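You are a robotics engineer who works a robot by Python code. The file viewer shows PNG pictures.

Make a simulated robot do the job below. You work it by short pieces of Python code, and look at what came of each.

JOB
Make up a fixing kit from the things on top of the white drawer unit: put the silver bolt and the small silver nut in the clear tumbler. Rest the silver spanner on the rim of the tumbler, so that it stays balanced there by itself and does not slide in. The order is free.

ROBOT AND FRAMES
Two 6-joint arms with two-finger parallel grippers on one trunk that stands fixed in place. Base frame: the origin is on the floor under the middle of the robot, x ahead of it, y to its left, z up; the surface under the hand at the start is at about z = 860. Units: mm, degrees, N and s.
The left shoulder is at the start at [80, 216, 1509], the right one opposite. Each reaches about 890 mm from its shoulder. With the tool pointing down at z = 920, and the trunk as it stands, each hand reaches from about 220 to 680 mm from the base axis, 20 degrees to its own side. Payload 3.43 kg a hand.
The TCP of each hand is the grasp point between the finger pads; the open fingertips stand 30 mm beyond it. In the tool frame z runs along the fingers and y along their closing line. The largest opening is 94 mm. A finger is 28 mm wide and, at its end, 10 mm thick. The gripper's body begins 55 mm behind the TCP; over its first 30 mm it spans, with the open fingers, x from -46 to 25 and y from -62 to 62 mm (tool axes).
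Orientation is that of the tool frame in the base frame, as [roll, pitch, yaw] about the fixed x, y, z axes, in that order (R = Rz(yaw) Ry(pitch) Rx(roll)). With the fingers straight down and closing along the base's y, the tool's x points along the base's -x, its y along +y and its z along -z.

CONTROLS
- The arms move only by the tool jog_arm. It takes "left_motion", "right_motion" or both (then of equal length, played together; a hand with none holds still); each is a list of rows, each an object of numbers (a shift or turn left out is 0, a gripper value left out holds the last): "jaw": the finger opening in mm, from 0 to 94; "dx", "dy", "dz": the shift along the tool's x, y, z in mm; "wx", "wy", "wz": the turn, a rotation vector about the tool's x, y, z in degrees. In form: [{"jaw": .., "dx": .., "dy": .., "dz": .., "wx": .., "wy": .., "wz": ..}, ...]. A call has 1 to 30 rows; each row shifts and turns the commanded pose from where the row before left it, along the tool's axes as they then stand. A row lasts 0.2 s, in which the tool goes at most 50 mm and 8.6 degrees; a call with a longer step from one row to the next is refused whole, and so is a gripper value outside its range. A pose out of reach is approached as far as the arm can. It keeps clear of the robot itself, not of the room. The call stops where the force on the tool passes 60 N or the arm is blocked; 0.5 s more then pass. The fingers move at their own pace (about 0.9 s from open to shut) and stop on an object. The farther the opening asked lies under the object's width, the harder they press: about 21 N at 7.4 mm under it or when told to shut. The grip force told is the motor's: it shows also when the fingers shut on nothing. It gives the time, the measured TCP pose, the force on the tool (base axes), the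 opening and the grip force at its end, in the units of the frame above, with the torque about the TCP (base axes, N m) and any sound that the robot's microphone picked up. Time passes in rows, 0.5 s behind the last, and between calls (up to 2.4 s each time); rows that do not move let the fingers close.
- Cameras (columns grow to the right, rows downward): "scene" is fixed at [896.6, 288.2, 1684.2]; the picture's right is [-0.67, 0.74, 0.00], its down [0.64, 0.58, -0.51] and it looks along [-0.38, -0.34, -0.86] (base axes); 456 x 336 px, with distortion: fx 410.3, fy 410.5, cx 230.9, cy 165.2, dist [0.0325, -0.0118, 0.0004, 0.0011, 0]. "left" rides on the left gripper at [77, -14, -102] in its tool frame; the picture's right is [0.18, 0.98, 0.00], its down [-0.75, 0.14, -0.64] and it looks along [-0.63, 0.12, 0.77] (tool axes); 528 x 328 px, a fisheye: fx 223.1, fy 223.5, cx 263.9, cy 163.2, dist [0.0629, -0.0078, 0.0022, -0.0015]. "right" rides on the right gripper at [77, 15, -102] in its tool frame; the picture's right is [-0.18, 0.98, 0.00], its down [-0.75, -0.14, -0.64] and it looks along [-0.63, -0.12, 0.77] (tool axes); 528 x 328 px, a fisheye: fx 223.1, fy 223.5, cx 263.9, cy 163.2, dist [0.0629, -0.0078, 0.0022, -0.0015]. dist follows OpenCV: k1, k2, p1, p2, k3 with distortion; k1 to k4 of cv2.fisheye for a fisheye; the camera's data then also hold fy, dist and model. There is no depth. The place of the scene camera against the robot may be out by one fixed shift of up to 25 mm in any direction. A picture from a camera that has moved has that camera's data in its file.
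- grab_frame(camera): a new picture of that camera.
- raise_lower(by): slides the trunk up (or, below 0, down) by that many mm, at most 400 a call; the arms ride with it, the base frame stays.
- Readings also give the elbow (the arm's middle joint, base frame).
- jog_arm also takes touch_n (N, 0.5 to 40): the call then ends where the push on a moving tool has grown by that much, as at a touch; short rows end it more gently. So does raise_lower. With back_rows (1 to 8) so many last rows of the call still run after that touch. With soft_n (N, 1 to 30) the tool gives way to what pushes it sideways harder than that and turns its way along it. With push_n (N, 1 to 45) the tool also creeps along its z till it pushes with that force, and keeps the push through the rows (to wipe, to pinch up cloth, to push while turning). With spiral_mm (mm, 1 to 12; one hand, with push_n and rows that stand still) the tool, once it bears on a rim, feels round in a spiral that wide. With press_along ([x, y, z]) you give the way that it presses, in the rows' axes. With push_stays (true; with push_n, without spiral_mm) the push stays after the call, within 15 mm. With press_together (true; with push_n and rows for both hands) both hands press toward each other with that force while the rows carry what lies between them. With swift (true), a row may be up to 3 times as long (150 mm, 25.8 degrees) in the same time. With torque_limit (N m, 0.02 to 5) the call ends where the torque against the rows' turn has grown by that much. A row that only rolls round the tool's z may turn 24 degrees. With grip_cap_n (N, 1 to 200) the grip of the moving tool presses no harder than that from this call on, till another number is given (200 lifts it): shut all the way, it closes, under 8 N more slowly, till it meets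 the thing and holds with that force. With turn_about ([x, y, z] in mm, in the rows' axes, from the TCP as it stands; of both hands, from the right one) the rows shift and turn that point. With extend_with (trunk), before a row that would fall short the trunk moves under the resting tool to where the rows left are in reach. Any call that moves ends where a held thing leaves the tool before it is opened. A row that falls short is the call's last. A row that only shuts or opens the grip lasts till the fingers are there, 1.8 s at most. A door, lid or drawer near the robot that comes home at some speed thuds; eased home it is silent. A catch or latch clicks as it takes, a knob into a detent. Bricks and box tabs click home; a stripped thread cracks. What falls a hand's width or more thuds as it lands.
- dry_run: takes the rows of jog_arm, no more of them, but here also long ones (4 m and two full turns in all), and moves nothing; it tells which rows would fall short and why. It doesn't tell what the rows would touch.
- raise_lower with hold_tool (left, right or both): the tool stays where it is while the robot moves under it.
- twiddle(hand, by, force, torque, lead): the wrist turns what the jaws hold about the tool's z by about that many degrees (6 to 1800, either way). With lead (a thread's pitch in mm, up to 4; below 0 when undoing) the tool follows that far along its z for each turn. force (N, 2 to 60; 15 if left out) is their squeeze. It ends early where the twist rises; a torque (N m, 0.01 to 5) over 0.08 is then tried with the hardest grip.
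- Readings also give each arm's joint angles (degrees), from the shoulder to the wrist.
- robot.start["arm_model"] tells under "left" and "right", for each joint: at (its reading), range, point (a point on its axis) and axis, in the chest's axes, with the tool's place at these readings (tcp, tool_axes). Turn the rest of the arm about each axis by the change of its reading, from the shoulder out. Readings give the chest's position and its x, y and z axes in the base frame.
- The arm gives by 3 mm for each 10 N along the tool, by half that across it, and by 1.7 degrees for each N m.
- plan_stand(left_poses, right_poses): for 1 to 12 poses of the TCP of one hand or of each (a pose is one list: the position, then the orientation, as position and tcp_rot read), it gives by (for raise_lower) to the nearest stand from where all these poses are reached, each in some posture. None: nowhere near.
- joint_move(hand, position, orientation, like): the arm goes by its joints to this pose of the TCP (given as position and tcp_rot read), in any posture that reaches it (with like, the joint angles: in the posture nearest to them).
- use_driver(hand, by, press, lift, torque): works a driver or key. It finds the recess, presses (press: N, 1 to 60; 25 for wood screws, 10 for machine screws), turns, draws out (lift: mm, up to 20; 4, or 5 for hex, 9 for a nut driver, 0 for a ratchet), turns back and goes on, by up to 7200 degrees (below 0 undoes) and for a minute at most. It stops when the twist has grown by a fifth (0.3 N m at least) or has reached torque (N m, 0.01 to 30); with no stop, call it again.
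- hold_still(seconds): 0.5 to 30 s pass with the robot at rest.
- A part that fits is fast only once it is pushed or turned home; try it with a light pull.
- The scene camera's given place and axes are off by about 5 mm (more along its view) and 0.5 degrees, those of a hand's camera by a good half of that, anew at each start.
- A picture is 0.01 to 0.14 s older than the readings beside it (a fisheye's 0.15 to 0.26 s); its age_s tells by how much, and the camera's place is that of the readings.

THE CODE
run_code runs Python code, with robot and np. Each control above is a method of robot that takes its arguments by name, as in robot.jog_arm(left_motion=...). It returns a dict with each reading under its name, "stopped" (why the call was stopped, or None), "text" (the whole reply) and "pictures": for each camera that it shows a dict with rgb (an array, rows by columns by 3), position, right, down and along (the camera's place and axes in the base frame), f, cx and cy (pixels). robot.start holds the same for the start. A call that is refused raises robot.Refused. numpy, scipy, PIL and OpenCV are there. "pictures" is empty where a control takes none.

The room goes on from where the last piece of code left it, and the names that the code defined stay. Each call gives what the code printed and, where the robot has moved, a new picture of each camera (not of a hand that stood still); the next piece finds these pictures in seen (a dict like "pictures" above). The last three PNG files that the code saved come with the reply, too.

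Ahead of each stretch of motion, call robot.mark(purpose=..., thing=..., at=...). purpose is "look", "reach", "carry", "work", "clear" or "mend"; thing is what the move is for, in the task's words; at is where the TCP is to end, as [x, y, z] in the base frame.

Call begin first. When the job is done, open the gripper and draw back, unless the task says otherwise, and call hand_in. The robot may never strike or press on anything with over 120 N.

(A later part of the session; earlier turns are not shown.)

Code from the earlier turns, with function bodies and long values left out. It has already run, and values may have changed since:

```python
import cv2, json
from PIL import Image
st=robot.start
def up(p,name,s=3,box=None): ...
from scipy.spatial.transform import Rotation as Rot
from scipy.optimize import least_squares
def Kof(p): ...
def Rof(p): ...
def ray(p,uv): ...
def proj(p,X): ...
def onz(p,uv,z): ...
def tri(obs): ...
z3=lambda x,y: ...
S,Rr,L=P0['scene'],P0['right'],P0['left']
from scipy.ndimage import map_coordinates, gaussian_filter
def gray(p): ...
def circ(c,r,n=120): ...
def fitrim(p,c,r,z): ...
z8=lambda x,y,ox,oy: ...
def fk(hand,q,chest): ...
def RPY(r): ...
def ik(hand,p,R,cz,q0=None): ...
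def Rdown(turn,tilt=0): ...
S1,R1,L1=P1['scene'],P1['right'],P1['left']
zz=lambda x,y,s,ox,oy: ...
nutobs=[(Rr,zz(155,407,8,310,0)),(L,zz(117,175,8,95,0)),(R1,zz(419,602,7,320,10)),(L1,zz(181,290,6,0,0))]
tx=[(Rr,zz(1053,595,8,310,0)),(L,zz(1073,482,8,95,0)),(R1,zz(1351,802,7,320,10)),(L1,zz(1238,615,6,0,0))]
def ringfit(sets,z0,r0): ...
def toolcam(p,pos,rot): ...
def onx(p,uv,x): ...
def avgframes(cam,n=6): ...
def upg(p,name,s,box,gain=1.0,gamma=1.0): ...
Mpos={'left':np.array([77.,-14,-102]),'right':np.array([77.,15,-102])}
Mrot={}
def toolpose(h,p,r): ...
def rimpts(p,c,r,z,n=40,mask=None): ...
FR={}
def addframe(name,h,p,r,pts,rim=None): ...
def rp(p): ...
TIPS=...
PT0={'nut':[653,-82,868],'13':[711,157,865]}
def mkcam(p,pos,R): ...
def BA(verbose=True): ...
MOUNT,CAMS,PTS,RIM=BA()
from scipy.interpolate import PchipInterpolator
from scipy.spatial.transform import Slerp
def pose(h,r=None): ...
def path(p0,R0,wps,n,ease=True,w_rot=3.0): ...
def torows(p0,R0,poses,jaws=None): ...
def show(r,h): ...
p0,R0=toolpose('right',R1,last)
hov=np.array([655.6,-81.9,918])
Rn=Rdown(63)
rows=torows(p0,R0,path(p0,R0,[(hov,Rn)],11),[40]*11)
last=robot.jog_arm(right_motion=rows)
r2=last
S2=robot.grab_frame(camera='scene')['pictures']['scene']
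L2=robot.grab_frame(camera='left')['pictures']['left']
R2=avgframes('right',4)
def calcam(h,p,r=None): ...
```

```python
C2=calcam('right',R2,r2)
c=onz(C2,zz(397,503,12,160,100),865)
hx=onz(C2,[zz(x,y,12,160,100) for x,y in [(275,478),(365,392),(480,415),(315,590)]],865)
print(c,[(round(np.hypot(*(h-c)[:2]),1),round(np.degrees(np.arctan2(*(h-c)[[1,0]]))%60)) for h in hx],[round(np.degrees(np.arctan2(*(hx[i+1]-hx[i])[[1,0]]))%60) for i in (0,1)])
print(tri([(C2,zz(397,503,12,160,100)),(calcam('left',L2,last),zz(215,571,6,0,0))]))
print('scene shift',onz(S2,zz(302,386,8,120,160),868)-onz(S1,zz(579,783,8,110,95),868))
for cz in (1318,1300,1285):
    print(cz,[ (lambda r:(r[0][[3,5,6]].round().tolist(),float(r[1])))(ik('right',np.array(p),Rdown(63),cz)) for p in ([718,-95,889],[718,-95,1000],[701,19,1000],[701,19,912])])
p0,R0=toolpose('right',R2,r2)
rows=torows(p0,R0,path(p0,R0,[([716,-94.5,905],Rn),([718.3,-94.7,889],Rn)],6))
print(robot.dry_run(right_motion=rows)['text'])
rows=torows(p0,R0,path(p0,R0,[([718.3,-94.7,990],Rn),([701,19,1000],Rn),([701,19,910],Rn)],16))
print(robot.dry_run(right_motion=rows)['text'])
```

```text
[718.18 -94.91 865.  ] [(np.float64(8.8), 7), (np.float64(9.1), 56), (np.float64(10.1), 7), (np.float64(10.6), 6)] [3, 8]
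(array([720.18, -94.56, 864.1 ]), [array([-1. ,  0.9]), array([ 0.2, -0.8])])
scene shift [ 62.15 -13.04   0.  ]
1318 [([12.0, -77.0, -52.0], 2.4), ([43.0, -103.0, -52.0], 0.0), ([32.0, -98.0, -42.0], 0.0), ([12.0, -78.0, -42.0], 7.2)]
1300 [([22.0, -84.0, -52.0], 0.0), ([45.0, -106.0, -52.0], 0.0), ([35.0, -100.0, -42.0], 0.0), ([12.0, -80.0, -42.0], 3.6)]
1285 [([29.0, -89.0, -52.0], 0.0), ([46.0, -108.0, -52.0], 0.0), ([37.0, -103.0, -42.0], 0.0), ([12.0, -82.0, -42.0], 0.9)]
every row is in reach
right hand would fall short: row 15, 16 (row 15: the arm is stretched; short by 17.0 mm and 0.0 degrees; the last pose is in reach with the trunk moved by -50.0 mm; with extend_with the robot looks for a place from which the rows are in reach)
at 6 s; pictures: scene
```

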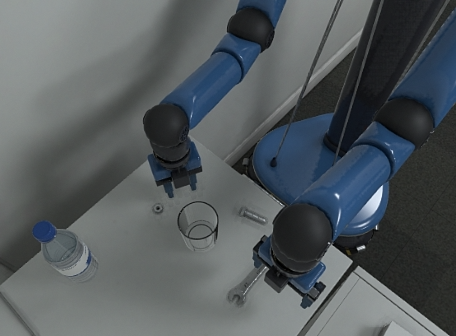

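```python
robot.mark(purpose="reach",thing="small silver nut",at=[718.5,-94.8,889])
p0=(p0+hov)/2
tgt=np.array([718.5,-94.8,916])
rows=torows(p0,Rn,path(p0,Rn,[(tgt,Rn)],4))
last=robot.jog_arm(right_motion=rows); show(last,'right')
R3=avgframes('right',3); r3=last
C3=calcam('right',R3,r3); print(toolpose('right',R3,r3)[0])
upg(R3,'r.png',10,(200,60,330,170),1.6,0.8)
print((proj(C3,[718.3,-94.8,865])-[200,60]+.5)*10)
```

```text
stopped None t 7.0 chest 1317.9
{'position': [716.2, -96.2, 915.3], 'tcp_rot': [179.9, 0.0, -117.0], 'ft_force': [-0.1, 0.4, 0.0], 'ft_torque': [-0.01, 0.02, -0.03], 'gripper_width': 40.2, 'grasp_force': 0.1, 'joint angles': [-10.6, 60.1, 0.0, 27.8, 0.0, -87.9, -52.3], 'elbow': [405.3, -154.3, 1170.3], "joints allow a turn about the tool's z of": [220.0, -120.0]}
["right joints allow a turn about the tool's z of: [220.0, -120.0]"]
[716.83 -95.8  915.52]
[616.45 530.14]
at 7 s; pictures: scene, right, r.png
```

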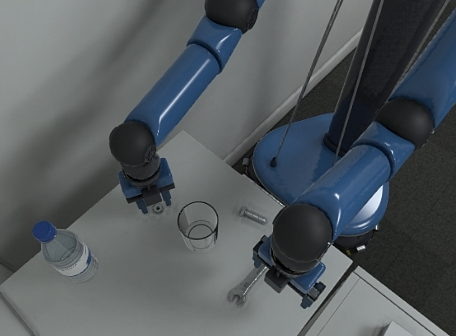

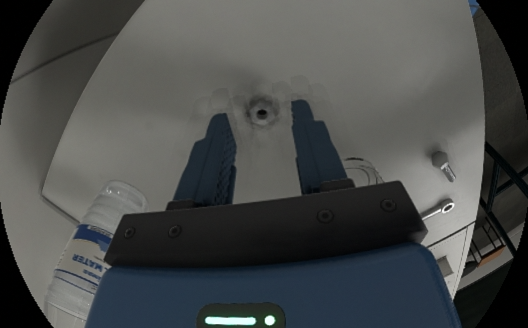

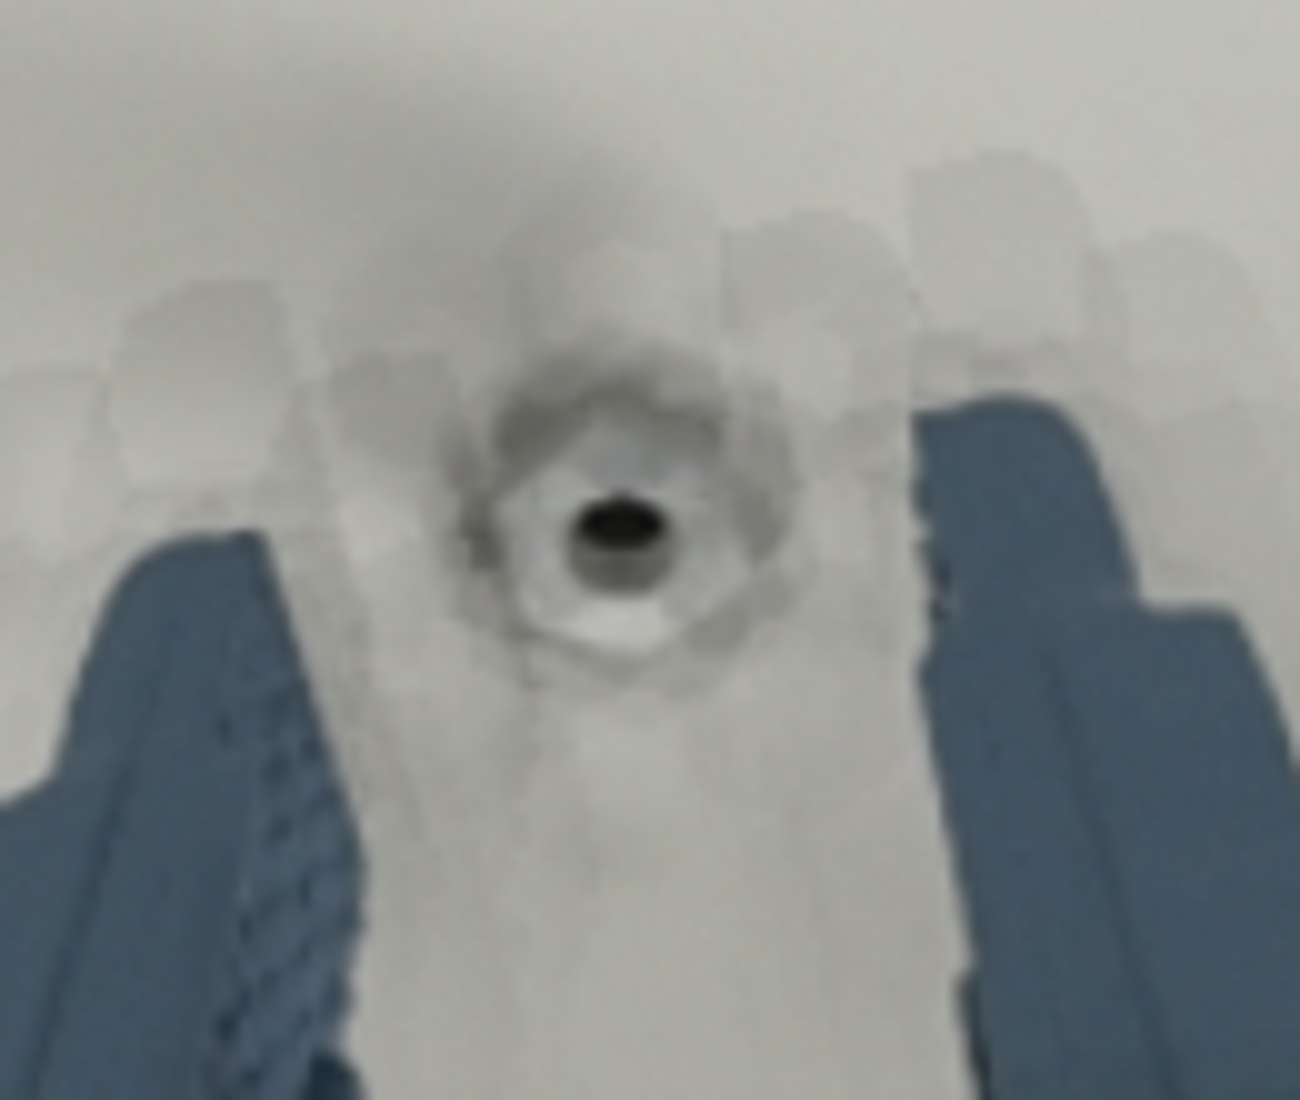

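```python
PT0['nut2']=[718,-95,865]
addframe('R2','right',R2,r2,{'nut2':zz(397,503,12,160,100)})
addframe('R3','right',R3,r3,{'nut2':zz(621,547,10,200,60)})
addframe('L2','left',L2,r2,{'nut2':zz(215,571,6,0,0),'13':zz(1236,621,6,0,0)},rp(L2))
MOUNT,CAMS,PTS,RIM=BA()
last=robot.raise_lower(by=-26.5,touch_n=4); show(last,'right')
R4=avgframes('right',3); r4=last; print(toolpose('right',R4,r4)[0])
upg(R4,'r.png',10,(200,60,330,170),1.6,0.8)
```

```text
Traceback (most recent call last):
  File "code10", line 60, in BA
    o=least_squares(f,x0,loss='soft_l1',f_scale=2); x=o.x; m,cams,pts=un(x)
  File "code10", line 52, in f
    X=onz(cams[k],F['rim'],x[16]); a=np.arctan2(X[:,1]-x[15],X[:,0]-x[14])
  File "code2", line 25, in onz
    d=ray(p,uv); o=np.array(p['position'])
  File "code2", line 12, in ray
    n=n.reshape(-1,2); d=np.c_[n,np.ones(len(n))]@Rof(p).T
      ^^^^^^^^^
AttributeError: 'NoneType' object has no attribute 'reshape'
at 7 s; pictures: none, as the robot has not moved
```

```python
FR['L2']['rim']=rimpts(calcam('left',L2,r2),RIM,RIM[3],RIM[2]); print(len(FR['L2']['rim']))
MOUNT,CAMS,PTS,RIM=BA()
last=robot.raise_lower(by=-26.5,touch_n=4); show(last,'right')
R4=avgframes('right',3); r4=last; print(toolpose('right',R4,r4)[0])
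upg(R4,'r.png',10,(200,60,330,170),1.6,0.8)
```

```text
39
cost 23.747014613395226 290 max 2.5028788407339726
L [-1.66 -0.07  0.6  -0.24  0.35  0.11] R [-5.01 -0.46  4.77 -0.14 -0.01 -0.01] tip [13.22 29.53]
rim [700.39  19.19 948.81  38.87] +- [0.59 0.54 1.06 0.13]
{'nut': array([655.23, -81.87, 864.66]), '13': array([713.93, 157.89, 861.71]), 'nut2': array([719.47, -93.83, 864.23])} [0.72 0.63 1.37 0.87 0.58 1.55 0.74 0.67 1.32]
tipres [ 0.2  -0.11  0.14 -0.65 -0.08  0.33 -0.21  0.4   0.23  0.12  0.11  0.16
 -0.04 -0.3  -0.14  0.2 ]
stopped None t 9.3 chest 1294.3
{'position': [716.7, -95.5, 890.5], 'tcp_rot': [180.0, 0.0, -117.0], 'ft_force': [0.8, -0.8, 1.5], 'ft_torque': [-0.02, 0.01, 0.03], 'gripper_width': 40.2, 'grasp_force': 0.0, 'joint angles': [-10.7, 60.1, 0.0, 27.5, 0.0, -87.6, -52.3], 'elbow': [405.7, -151.1, 1145.5]}
[]
[717.38 -95.96 890.6 ]
at 9 s; pictures: scene, right, left, r.png
```

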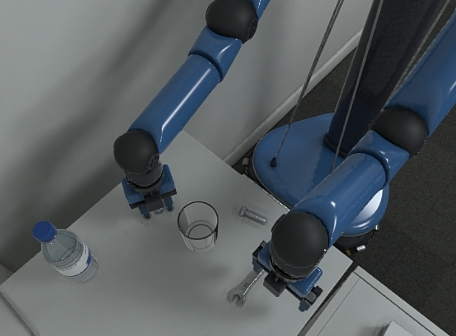

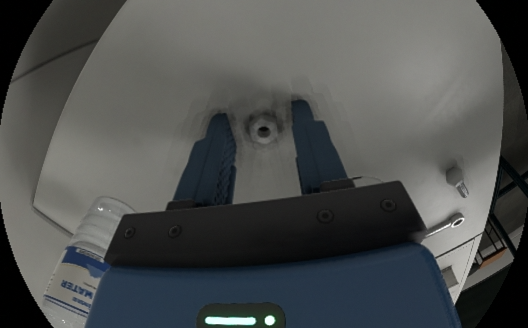

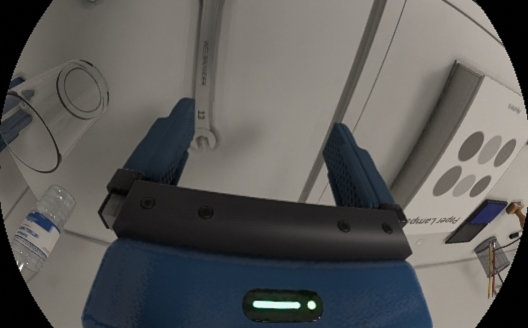

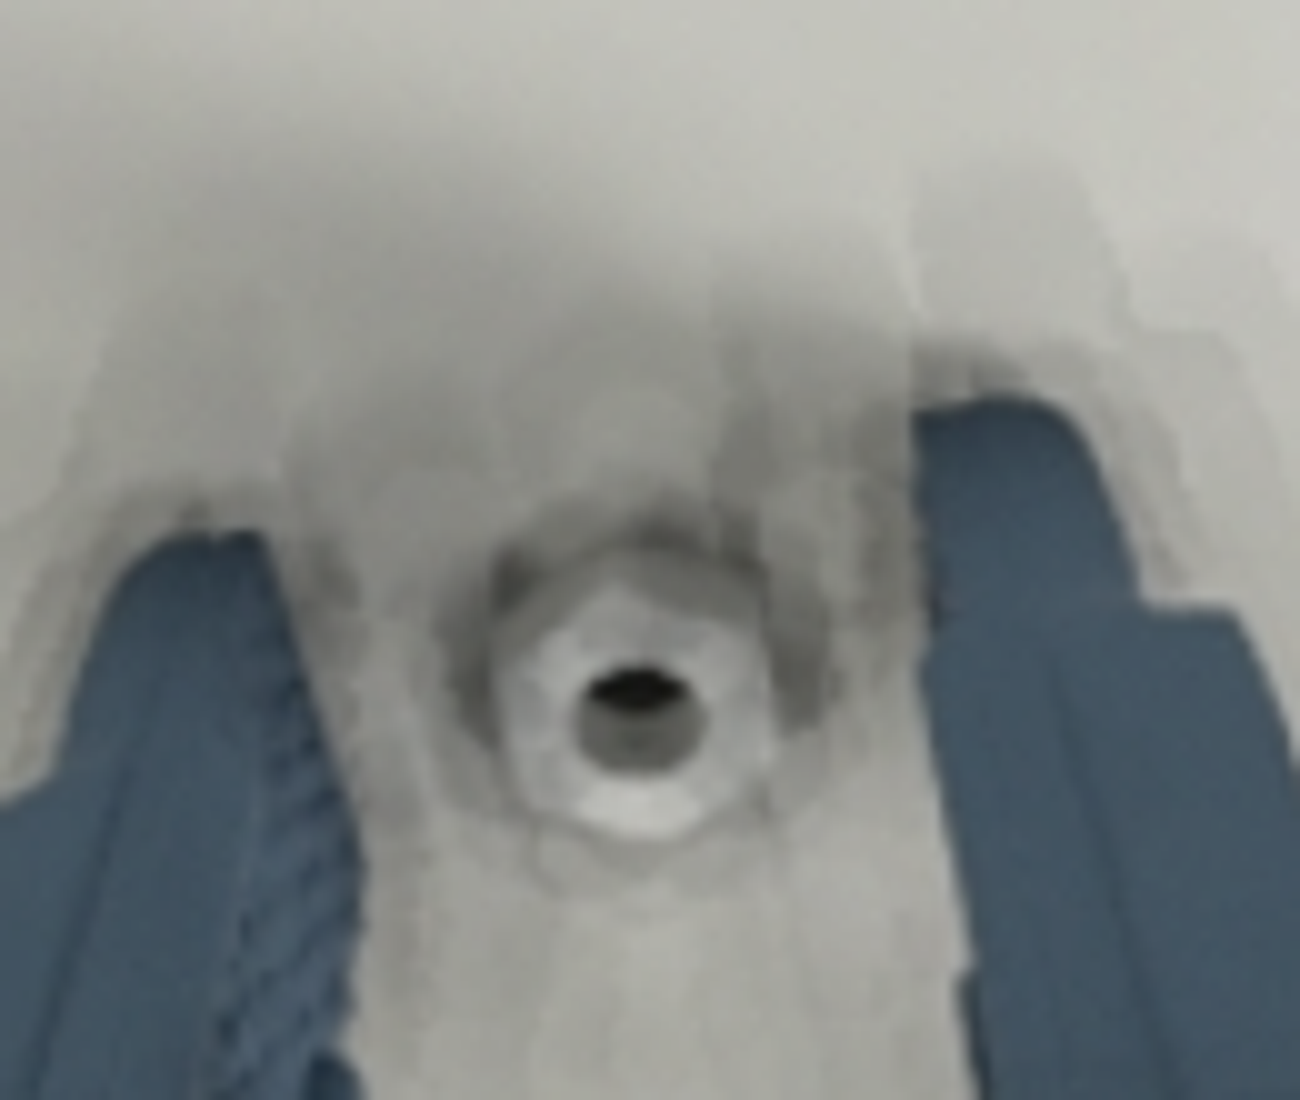

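```python
last=robot.jog_arm(right_motion=[dict(dx=-0.6,dz=2),dict(dx=-0.6,dz=1.5),dict(dz=1),dict(dz=1),dict(dz=1),dict(dz=1)],touch_n=2.5); show(last,'right')
R5=avgframes('right',2); r5=last; print(toolpose('right',R5,r5)[0])
upg(R5,'r.png',10,(200,60,330,170),1.6,0.8)
```

```text
stopped stopped in row 2 (right hand): the force on the tool changed by as much as was asked; the commanded pose now lies on the row's line, as far along as the tool got t 10.3 chest 1294.2
{'position': [717.2, -95.1, 890.5], 'tcp_rot': [180.0, 0.0, -117.0], 'ft_force': [1.6, 0.0, 1.8], 'ft_torque': [0.02, 0.02, -0.06], 'gripper_width': 40.2, 'grasp_force': 0.0, 'joint angles': [-10.7, 60.4, 0.0, 26.9, 0.0, -87.3, -52.3], 'elbow': [405.5, -154.1, 1146.4], "joints allow a turn about the tool's z of": [220.0, -120.0]}
["right joints allow a turn about the tool's z of: [220.0, -120.0]", "stopped in row 2 (right hand): the force on the tool changed by as much as was asked; the commanded pose now lies on the row's line, as far along as the tool got"]
[717.78 -95.06 890.8 ]
at 10 s; pictures: scene, r.png
```

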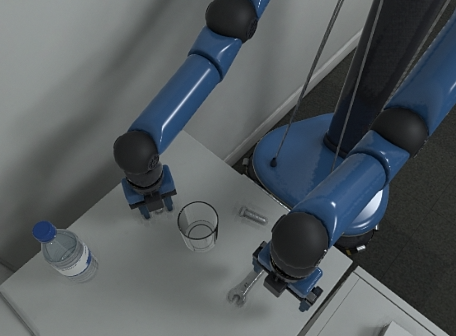

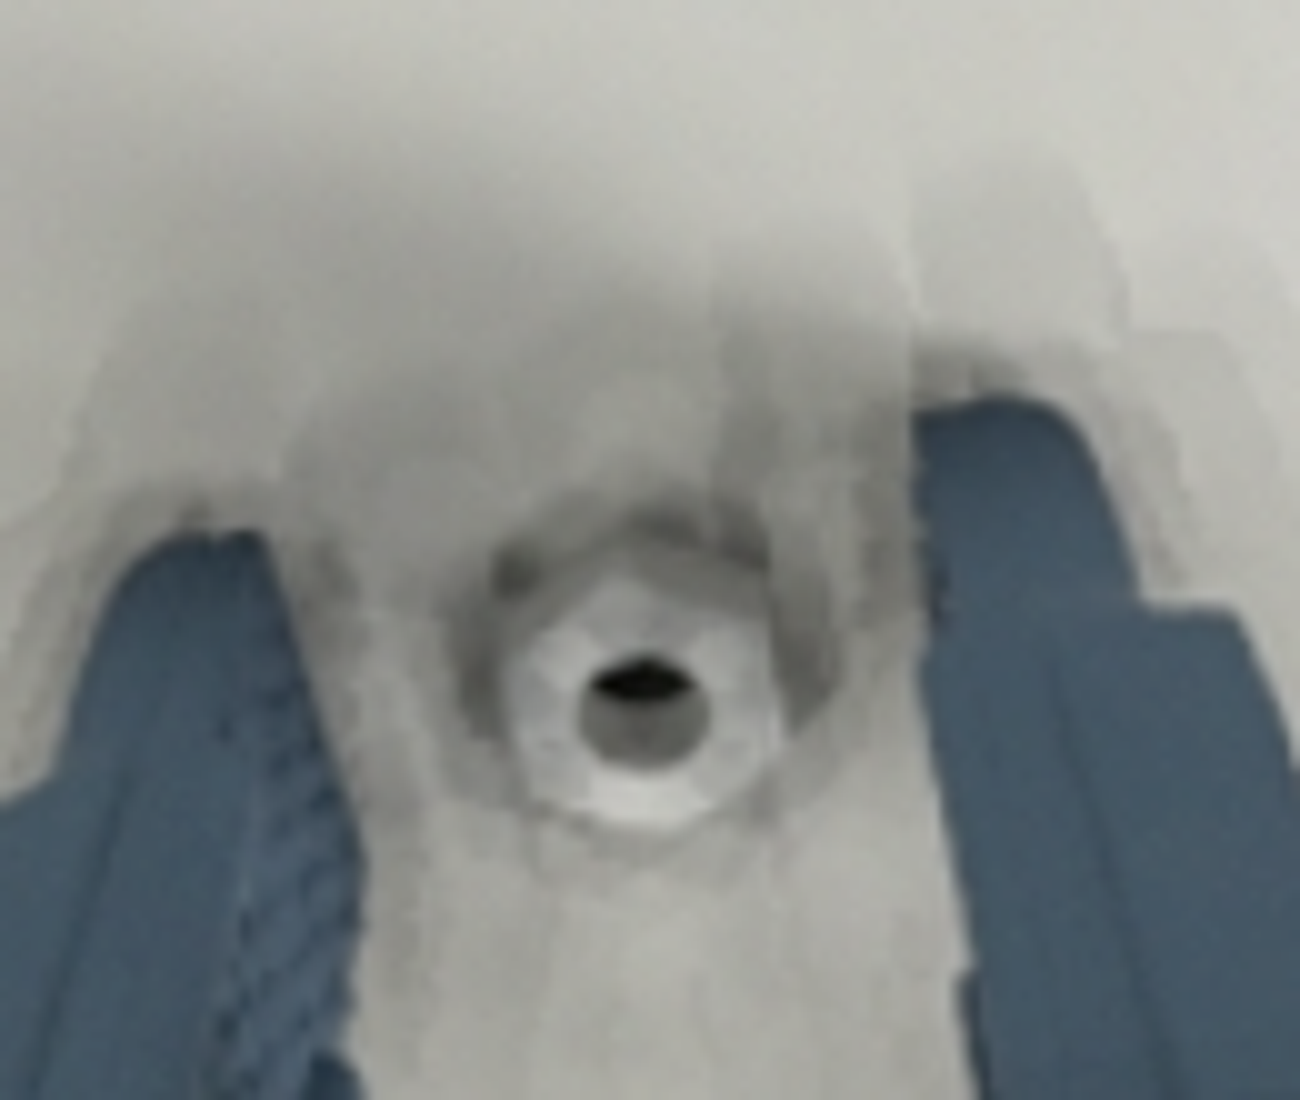

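```python
last=robot.jog_arm(right_motion=[dict(dz=-1.3),dict(jaw=0)]); show(last,'right')
addframe('R4','right',R4,r4,{'nut2':zz(640,721,10,200,60)})
addframe('R5','right',R5,r5,{'nut2':zz(645,713,10,200,60)})
ZPRI={'nut':(868.7,.5),'nut2':(868.7,.5)}
import inspect
def BA(verbose=True):
    fn=list(FR); pn=list(PT0)
    x0=np.r_[np.zeros(12),[14,30],[698,19,952,38.8],np.zeros(6*len(fn)),np.ravel([PT0[k] for k in pn])]
    def un(x):
        m={h:(Mpos[h]+x[6*i:6*i+3],Rot.from_rotvec(np.radians(x[6*i+3:6*i+6])).as_matrix()@Mrot[h]) for i,h in enumerate(('left','right'))}
        cams={}
        for i,k in enumerate(fn):
            F=FR[k]; d=x[18+6*i:24+6*i]; P=F['pose'][0]+d[:3]; R=Rot.from_rotvec(np.radians(d[3:])).as_matrix()@F['pose'][1]
            cams[k]=mkcam(F['p'],P+R@m[F['h']][0],R@m[F['h']][1])
        return m,cams,dict(zip(pn,x[18+6*len(fn):].reshape(-1,3)))
    def f(x):
        m,cams,pts=un(x); res=[x[0:3]/2.5,x[3:6]/.3,x[6:9]/2.5,x[9:12]/.3,[(x[12]-14)/1.5,(x[13]-30)/1.5]]
        res.append([(pts[k][2]-a)/b for k,(a,b) in ZPRI.items()])
        for i,k in enumerate(fn):
            d=x[18+6*i:24+6*i]; res+=[d[:3]/.7,d[3:]/.08]; F=FR[k]
            for n,uv in F['pts'].items(): res.append((proj(cams[k],pts[n])-uv)/.4)
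            if F['rim'] is not None:
                X=onz(cams[k],F['rim'],x[16]); a=np.arctan2(X[:,1]-x[15],X[:,0]-x[14])
                c=lambda a:np.c_[x[14]+x[17]*np.cos(a),x[15]+x[17]*np.sin(a),np.full(len(a),x[16])]
                u=proj(cams[k],c(a)); t=proj(cams[k],c(a+.01))-u; t/=np.linalg.norm(t,axis=1,keepdims=True); e=F['rim']-u
                res.append((e[:,0]*t[:,1]-e[:,1]*t[:,0])/.9)
        for h in TIPS:
            c=mkcam(R1,*m[h])
            for (sx,sy),uv in TIPS[h]: res.append((proj(c,[sx*x[12],sy*47,x[13]])-zz(*uv,6,140,80))/.6)
        return np.concatenate([np.ravel(a) for a in res])
    o=least_squares(f,x0,loss='soft_l1',f_scale=2); x=o.x; m,cams,pts=un(x)
    sd=np.sqrt(np.diag(np.linalg.inv(o.jac.T@o.jac)))
    if verbose:
        print('cost',o.cost,len(o.fun),'max',np.abs(o.fun).max()); print('L',x[:6],'R',x[6:12],'tip',x[12:14]); print('rim',x[14:18],'+-',sd[14:18]); print(pts); print('tipres',o.fun[-16:]*.6)
    return m,cams,pts,x[14:18]
MOUNT,CAMS,PTS,RIM=BA()
```

```text
stopped None t 11.4 chest 1294.3
{'position': [716.6, -95.9, 891.0], 'tcp_rot': [180.0, 0.0, -117.0], 'ft_force': [0.9, -0.2, -0.7], 'ft_torque': [-0.03, -0.02, 0.0], 'gripper_width': 15.5, 'grasp_force': 21.0, 'joint angles': [-10.6, 59.9, 0.0, 28.0, 0.0, -87.9, -52.3], 'elbow': [406.1, -155.3, 1145.3], "joints allow a turn about the tool's z of": [220.0, -120.0]}
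["right joints allow a turn about the tool's z of: [220.0, -120.0]"]
cost 25.262541625285344 308 max 2.1285699684085864
L [-1.72  0.28 -2.28 -0.12  0.4   0.18] R [-5.03 -0.8   2.1  -0.25 -0.02 -0.07] tip [13.21 26.81]
rim [699.92  19.07 952.24  38.86] +- [0.55 0.53 0.62 0.13]
{'nut': array([654.67, -81.93, 868.6 ]), '13': array([713.25, 157.6 , 865.62]), 'nut2': array([718.34, -93.62, 868.55])}
tipres [ 0.15 -0.14  0.07 -0.66 -0.02  0.3  -0.2   0.36  0.27  0.15  0.2   0.17
 -0.04 -0.32 -0.08  0.2 ]
at 11 s; pictures: scene, right
```

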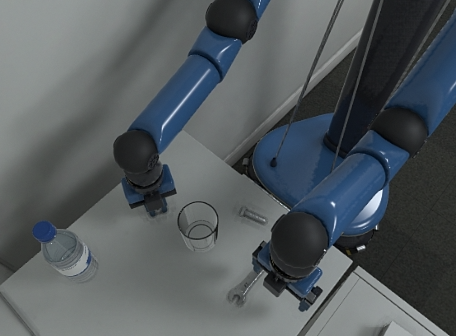

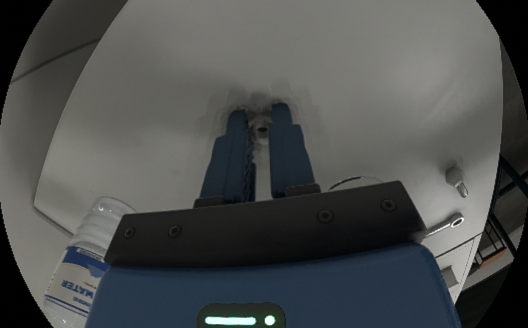

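```python
p0=np.array([717.3,-95.5,891.6])
top=np.array([700,19.1,996])
rows=torows(p0,Rn,path(p0,Rn,[([717,-93,950],Rn),([711,-58,997],Rn),(top,Rn)],10))
print(robot.dry_run(right_motion=rows)['text'])
robot.mark(purpose="carry",thing="small silver nut",at=[700,19,908])
last=robot.jog_arm(right_motion=rows); show(last,'right')
R6=avgframes('right',3); r6=last; print(toolpose('right',R6,r6)[0])
L6=avgframes('left',2)
def overlay(p,cam,name,s,box,curves,gain=1.5):
    a=np.clip(255*(np.asarray(p['rgb'],float)*gain/255)**.85,0,255).astype(np.uint8)
    im=np.array(Image.fromarray(a).crop(box).resize(((box[2]-box[0])*s,(box[3]-box[1])*s),Image.BICUBIC))
    for X,col in curves:
        for u in (np.atleast_2d(proj(cam,X))-box[:2]+.5)*s-.5: cv2.circle(im,(int(round(u[0])),int(round(u[1]))),2,col,-1)
    Image.fromarray(im).save(name)
C6=calcam('right',R6,r6)
overlay(R6,C6,'r.png',6,(160,30,370,210),[(circ(RIM[:3],RIM[3],36),(255,0,0))])
upg(L6,'l.png',6,(0,20,200,220),1.5,.9)
```

```text
every row is in reach
stopped None t 13.9 chest 1294.2
{'position': [699.6, 17.7, 996.0], 'tcp_rot': [180.0, 0.0, -117.0], 'ft_force': [0.3, 1.0, 0.7], 'ft_torque': [-0.01, -0.01, -0.01], 'gripper_width': 15.5, 'grasp_force': 20.7, 'joint angles': [-20.7, 64.7, 0.0, 36.9, 0.0, -101.6, -42.3], 'elbow': [400.9, -93.6, 1172.9], "joints allow a turn about the tool's z of": [210.0, -130.0]}
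["right joints allow a turn about the tool's z of: [210.0, -130.0]"]
[699.42  17.91 996.04]
at 14 s; pictures: scene, right, r.png, l.png
```

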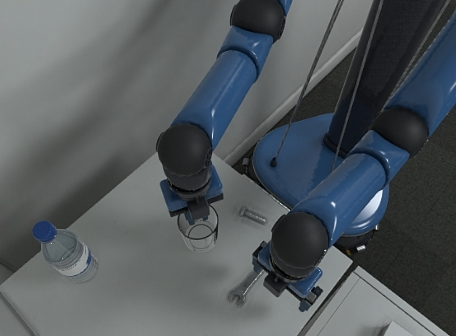

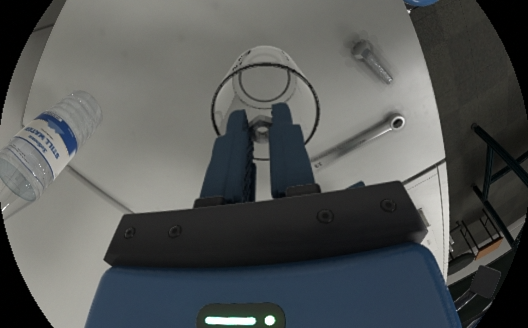

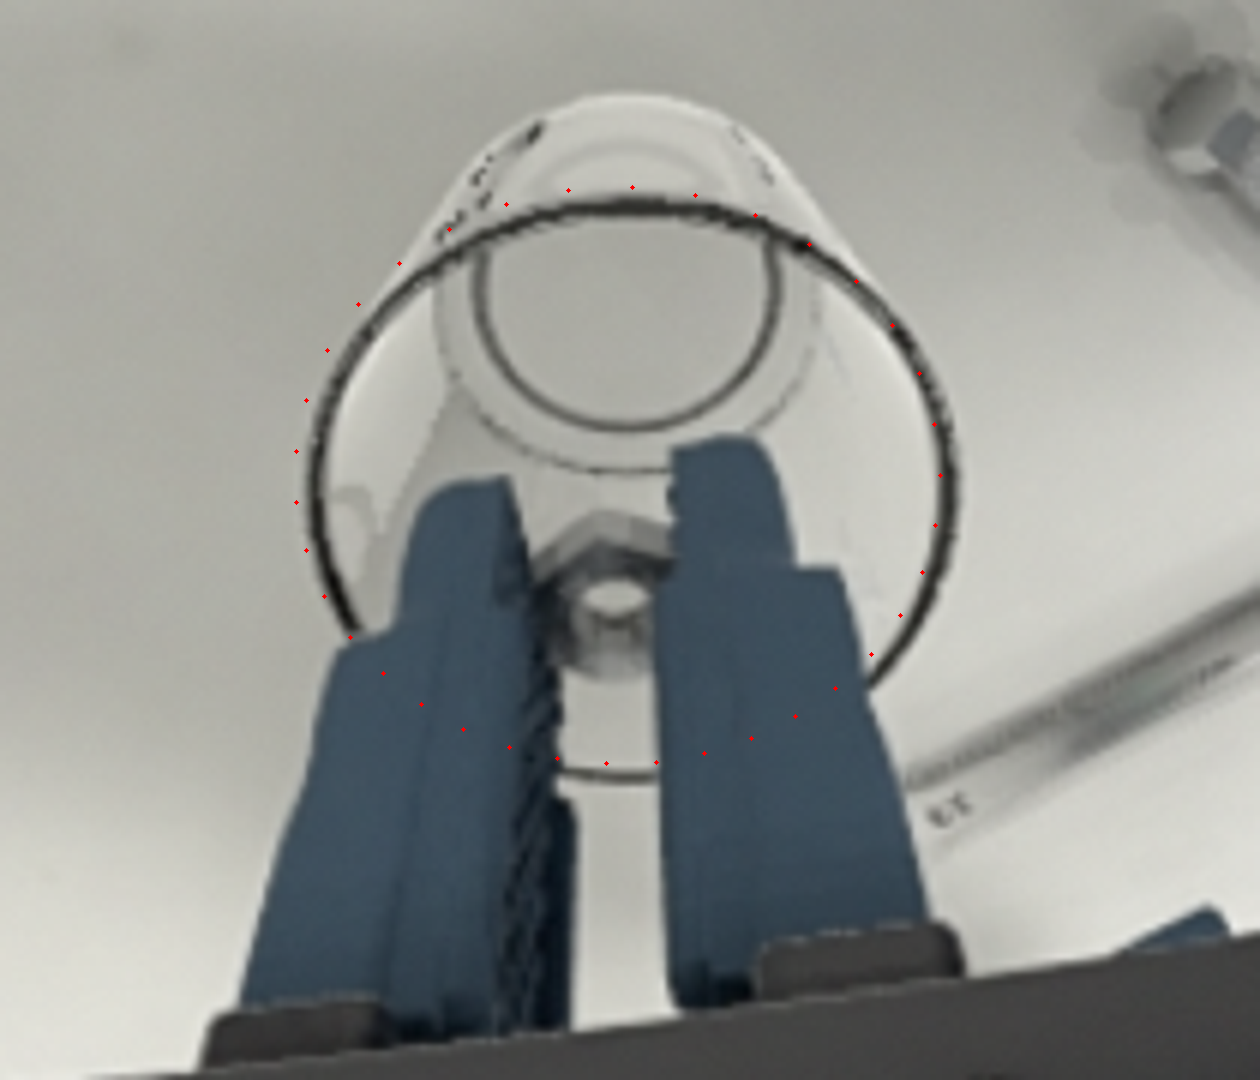

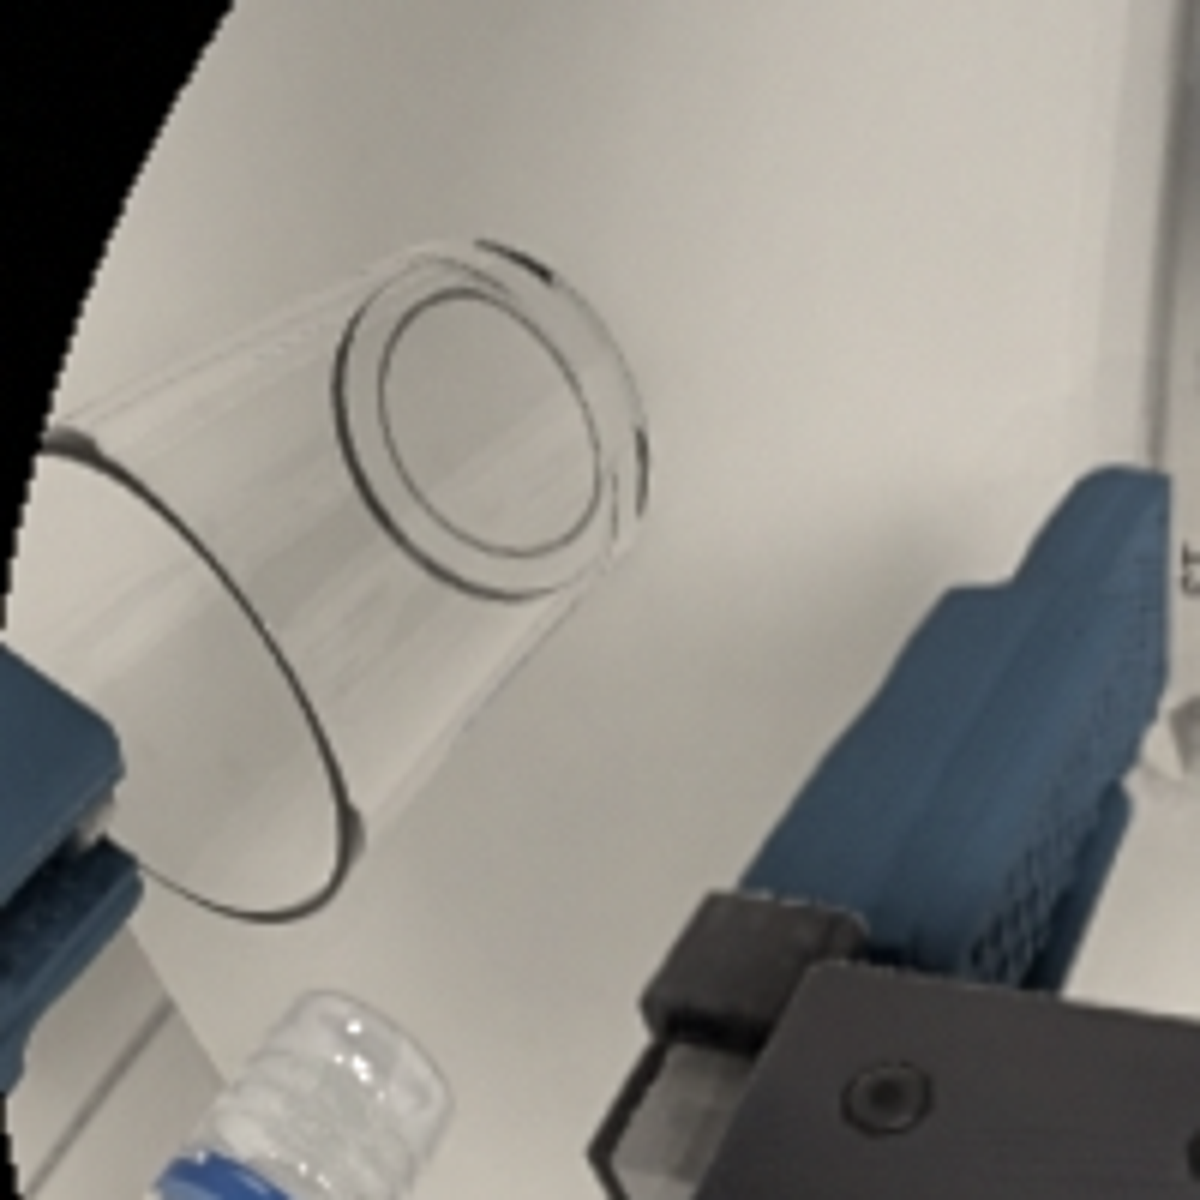

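```python
pts=[(630,206),(560,211),(500,230),(440,262),(390,305),(345,375),(322,440),(316,500),(328,570),(348,620),(700,213),(760,229),(820,262),(880,315),(922,375),(945,440),(950,500),(940,570),(912,635),(885,672),(580,773),(640,777)]
uv=np.array([zz(x,y,6,160,30) for x,y in pts])
for z in (950,952,954):
    X=onz(C6,uv,z); o=least_squares(lambda v:np.hypot(X[:,0]-v[0],X[:,1]-v[1])-v[2],[700,19,39]); print(z,o.x,np.abs(o.fun).max())
addframe('R6','right',R6,r6,{'13':zz(950,808,6,160,30)},uv)
MOUNT,CAMS,PTS,RIM=BA()
C6=CAMS['R6']; Ptool=C6['position']-Rn@MOUNT['right'][0]; print('tool',Ptool,'offset',RIM[:3]-Ptool, Rn.T@(RIM[:3]-Ptool))
upg(R6,'r.png',10,(300,20,430,185),1.5,0.85)
```

```text
950 [700.42  23.    39.42] 0.5371125699495707
952 [699.78  22.14  38.88] 0.5297501462200955
954 [699.15  21.28  38.34] 0.522387919823629
cost 31.23351967010207 338 max 2.5871095829518516
L [-1.77  0.28 -2.25 -0.14  0.43  0.18] R [-4.83 -0.89  1.77 -0.28  0.01 -0.11] tip [13.24 26.87]
rim [699.61  19.77 952.55  38.77] +- [0.48 0.5  0.61 0.12]
{'nut': array([654.45, -81.34, 868.67]), '13': array([712.77, 157.95, 866.28]), 'nut2': array([718.33, -93.64, 868.47])}
tipres [ 0.37 -0.1   0.24 -0.62 -0.19  0.47 -0.38  0.48  0.21  0.14  0.14  0.22
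 -0.08 -0.36 -0.14  0.23]
tool [699.5   16.07 995.92] offset [  0.11   3.7  -43.37] [-3.34  1.58 43.37]
at 14 s; pictures: r.png
```

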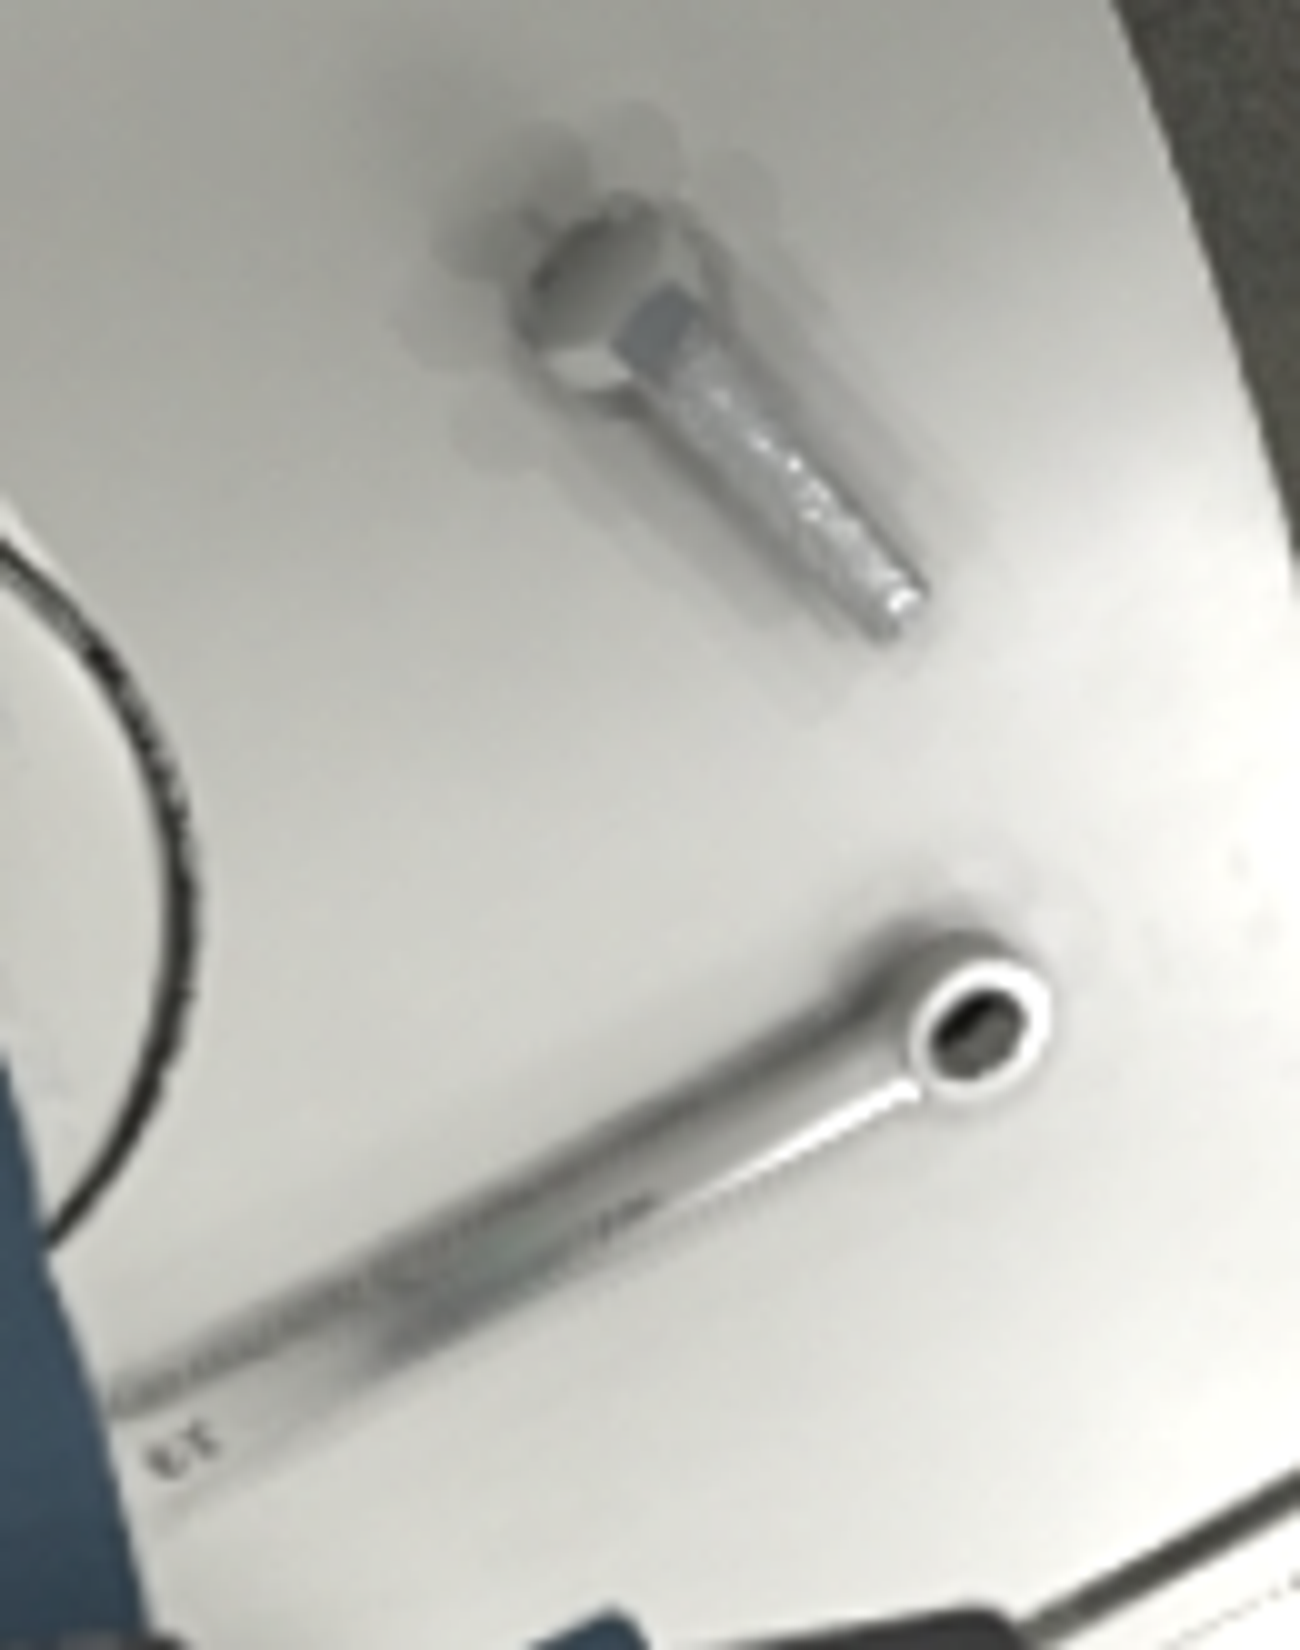

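```python
p0=np.array([699.5,16.5,996.])
rows=torows(p0,Rn,path(p0,Rn,[([699.6,19.6,980],Rn),([699.6,19.8,950],Rn)],5))
print(robot.dry_run(right_motion=rows)['text'])
last=robot.jog_arm(right_motion=rows); show(last,'right')
R7=avgframes('right',2); r7=last; print(toolpose('right',R7,r7)[0])
C7=calcam('right',R7,r7)
uv=rimpts(C7,RIM,RIM[3],RIM[2],80)
overlay(R7,C7,'r.png',6,(160,60,370,220),[(circ(RIM[:3],RIM[3],36),(255,0,0))])
```

```text
every row is in reach
stopped None t 15.3 chest 1294.3
{'position': [700.2, 22.5, 949.0], 'tcp_rot': [180.0, 0.0, -117.0], 'ft_force': [0.4, 0.2, -0.9], 'ft_torque': [0.01, 0.0, 0.03], 'gripper_width': 15.5, 'grasp_force': 21.1, 'joint angles': [-21.0, 65.5, 0.0, 27.0, 0.0, -92.5, -42.0], 'elbow': [400.3, -92.3, 1179.0], "joints allow a turn about the tool's z of": [210.0, -130.0]}
["right joints allow a turn about the tool's z of: [210.0, -130.0]"]
[700.77  22.   949.08]
at 15 s; pictures: scene, right, r.png
```

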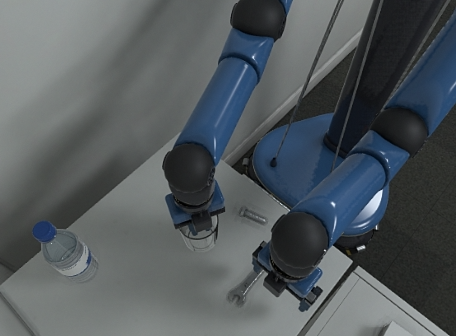

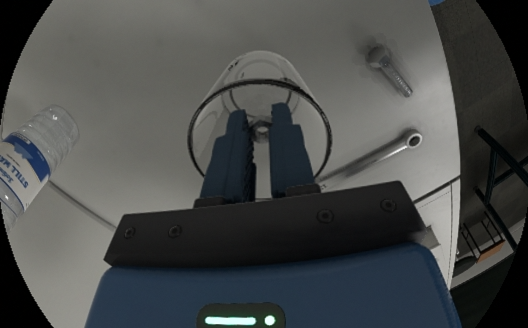

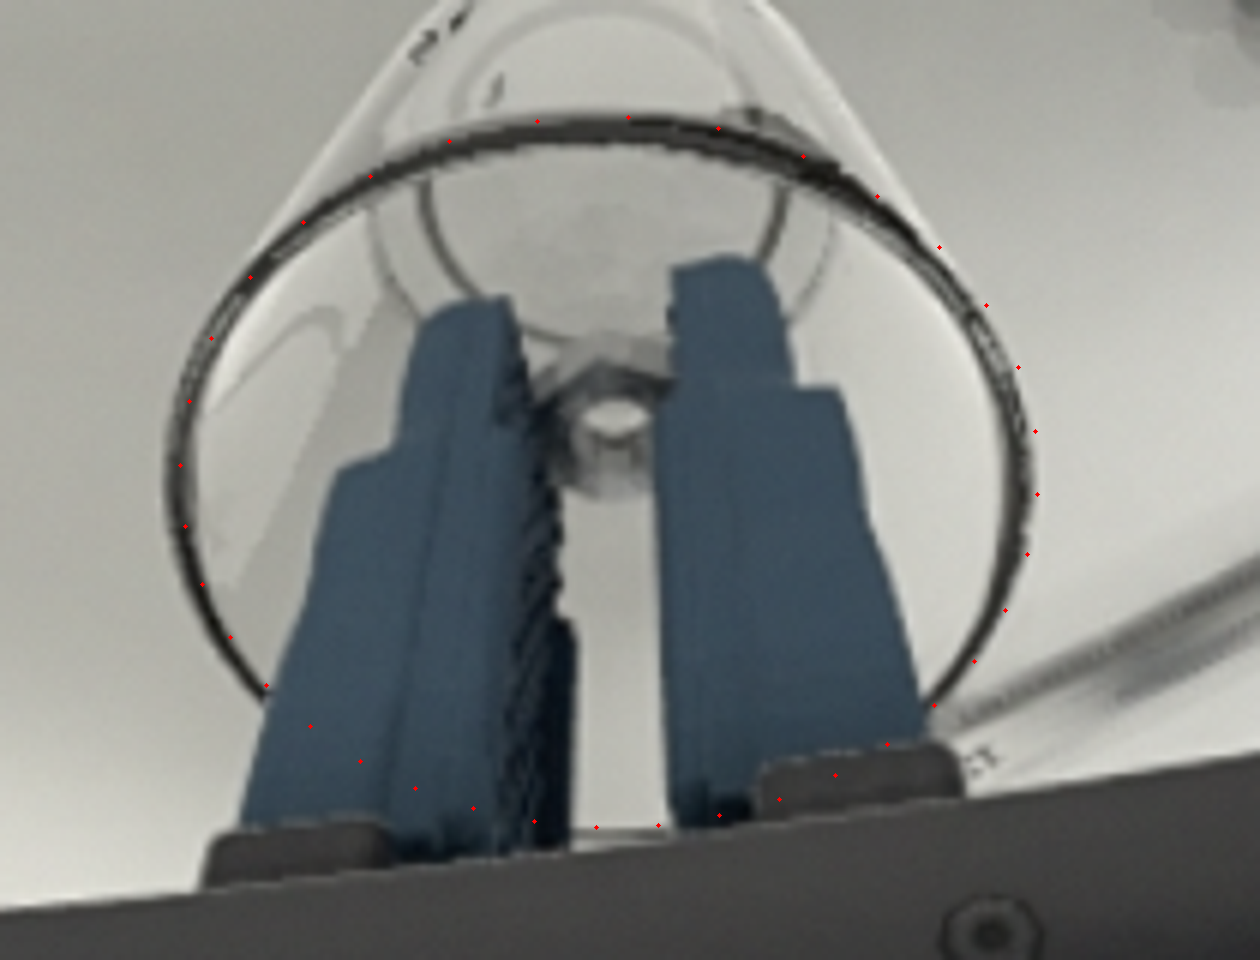

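```python
last=robot.raise_lower(by=-41,touch_n=2.5); show(last,'right'); print(last['left_position'])
R8=avgframes('right',2); r8=last; print(toolpose('right',R8,r8)[0])
C8=calcam('right',R8,r8)
overlay(R8,C8,'r.png',5,(130,40,400,230),[(circ(RIM[:3],RIM[3],36),(255,0,0)),(circ([699.6,19.8,870.6],32.2,36),(0,255,0))])
L8=avgframes('left',2); upg(L8,'l.png',6,(0,20,200,220),1.5,.9)
```

```text
stopped None t 18.6 chest 1255.1
{'position': [700.6, 21.5, 907.9], 'tcp_rot': [180.0, 0.0, -117.0], 'ft_force': [-0.4, -0.7, 0.2], 'ft_torque': [0.0, -0.01, 0.0], 'gripper_width': 15.5, 'grasp_force': 21.1, 'joint angles': [-21.0, 65.6, 0.0, 26.3, 0.0, -91.9, -42.0], 'elbow': [405.1, -92.6, 1137.4]}
[]
[682.1, 215.7, 912.8]
[700.89  21.02 907.35]
at 19 s; pictures: scene, right, left, r.png, l.png
```

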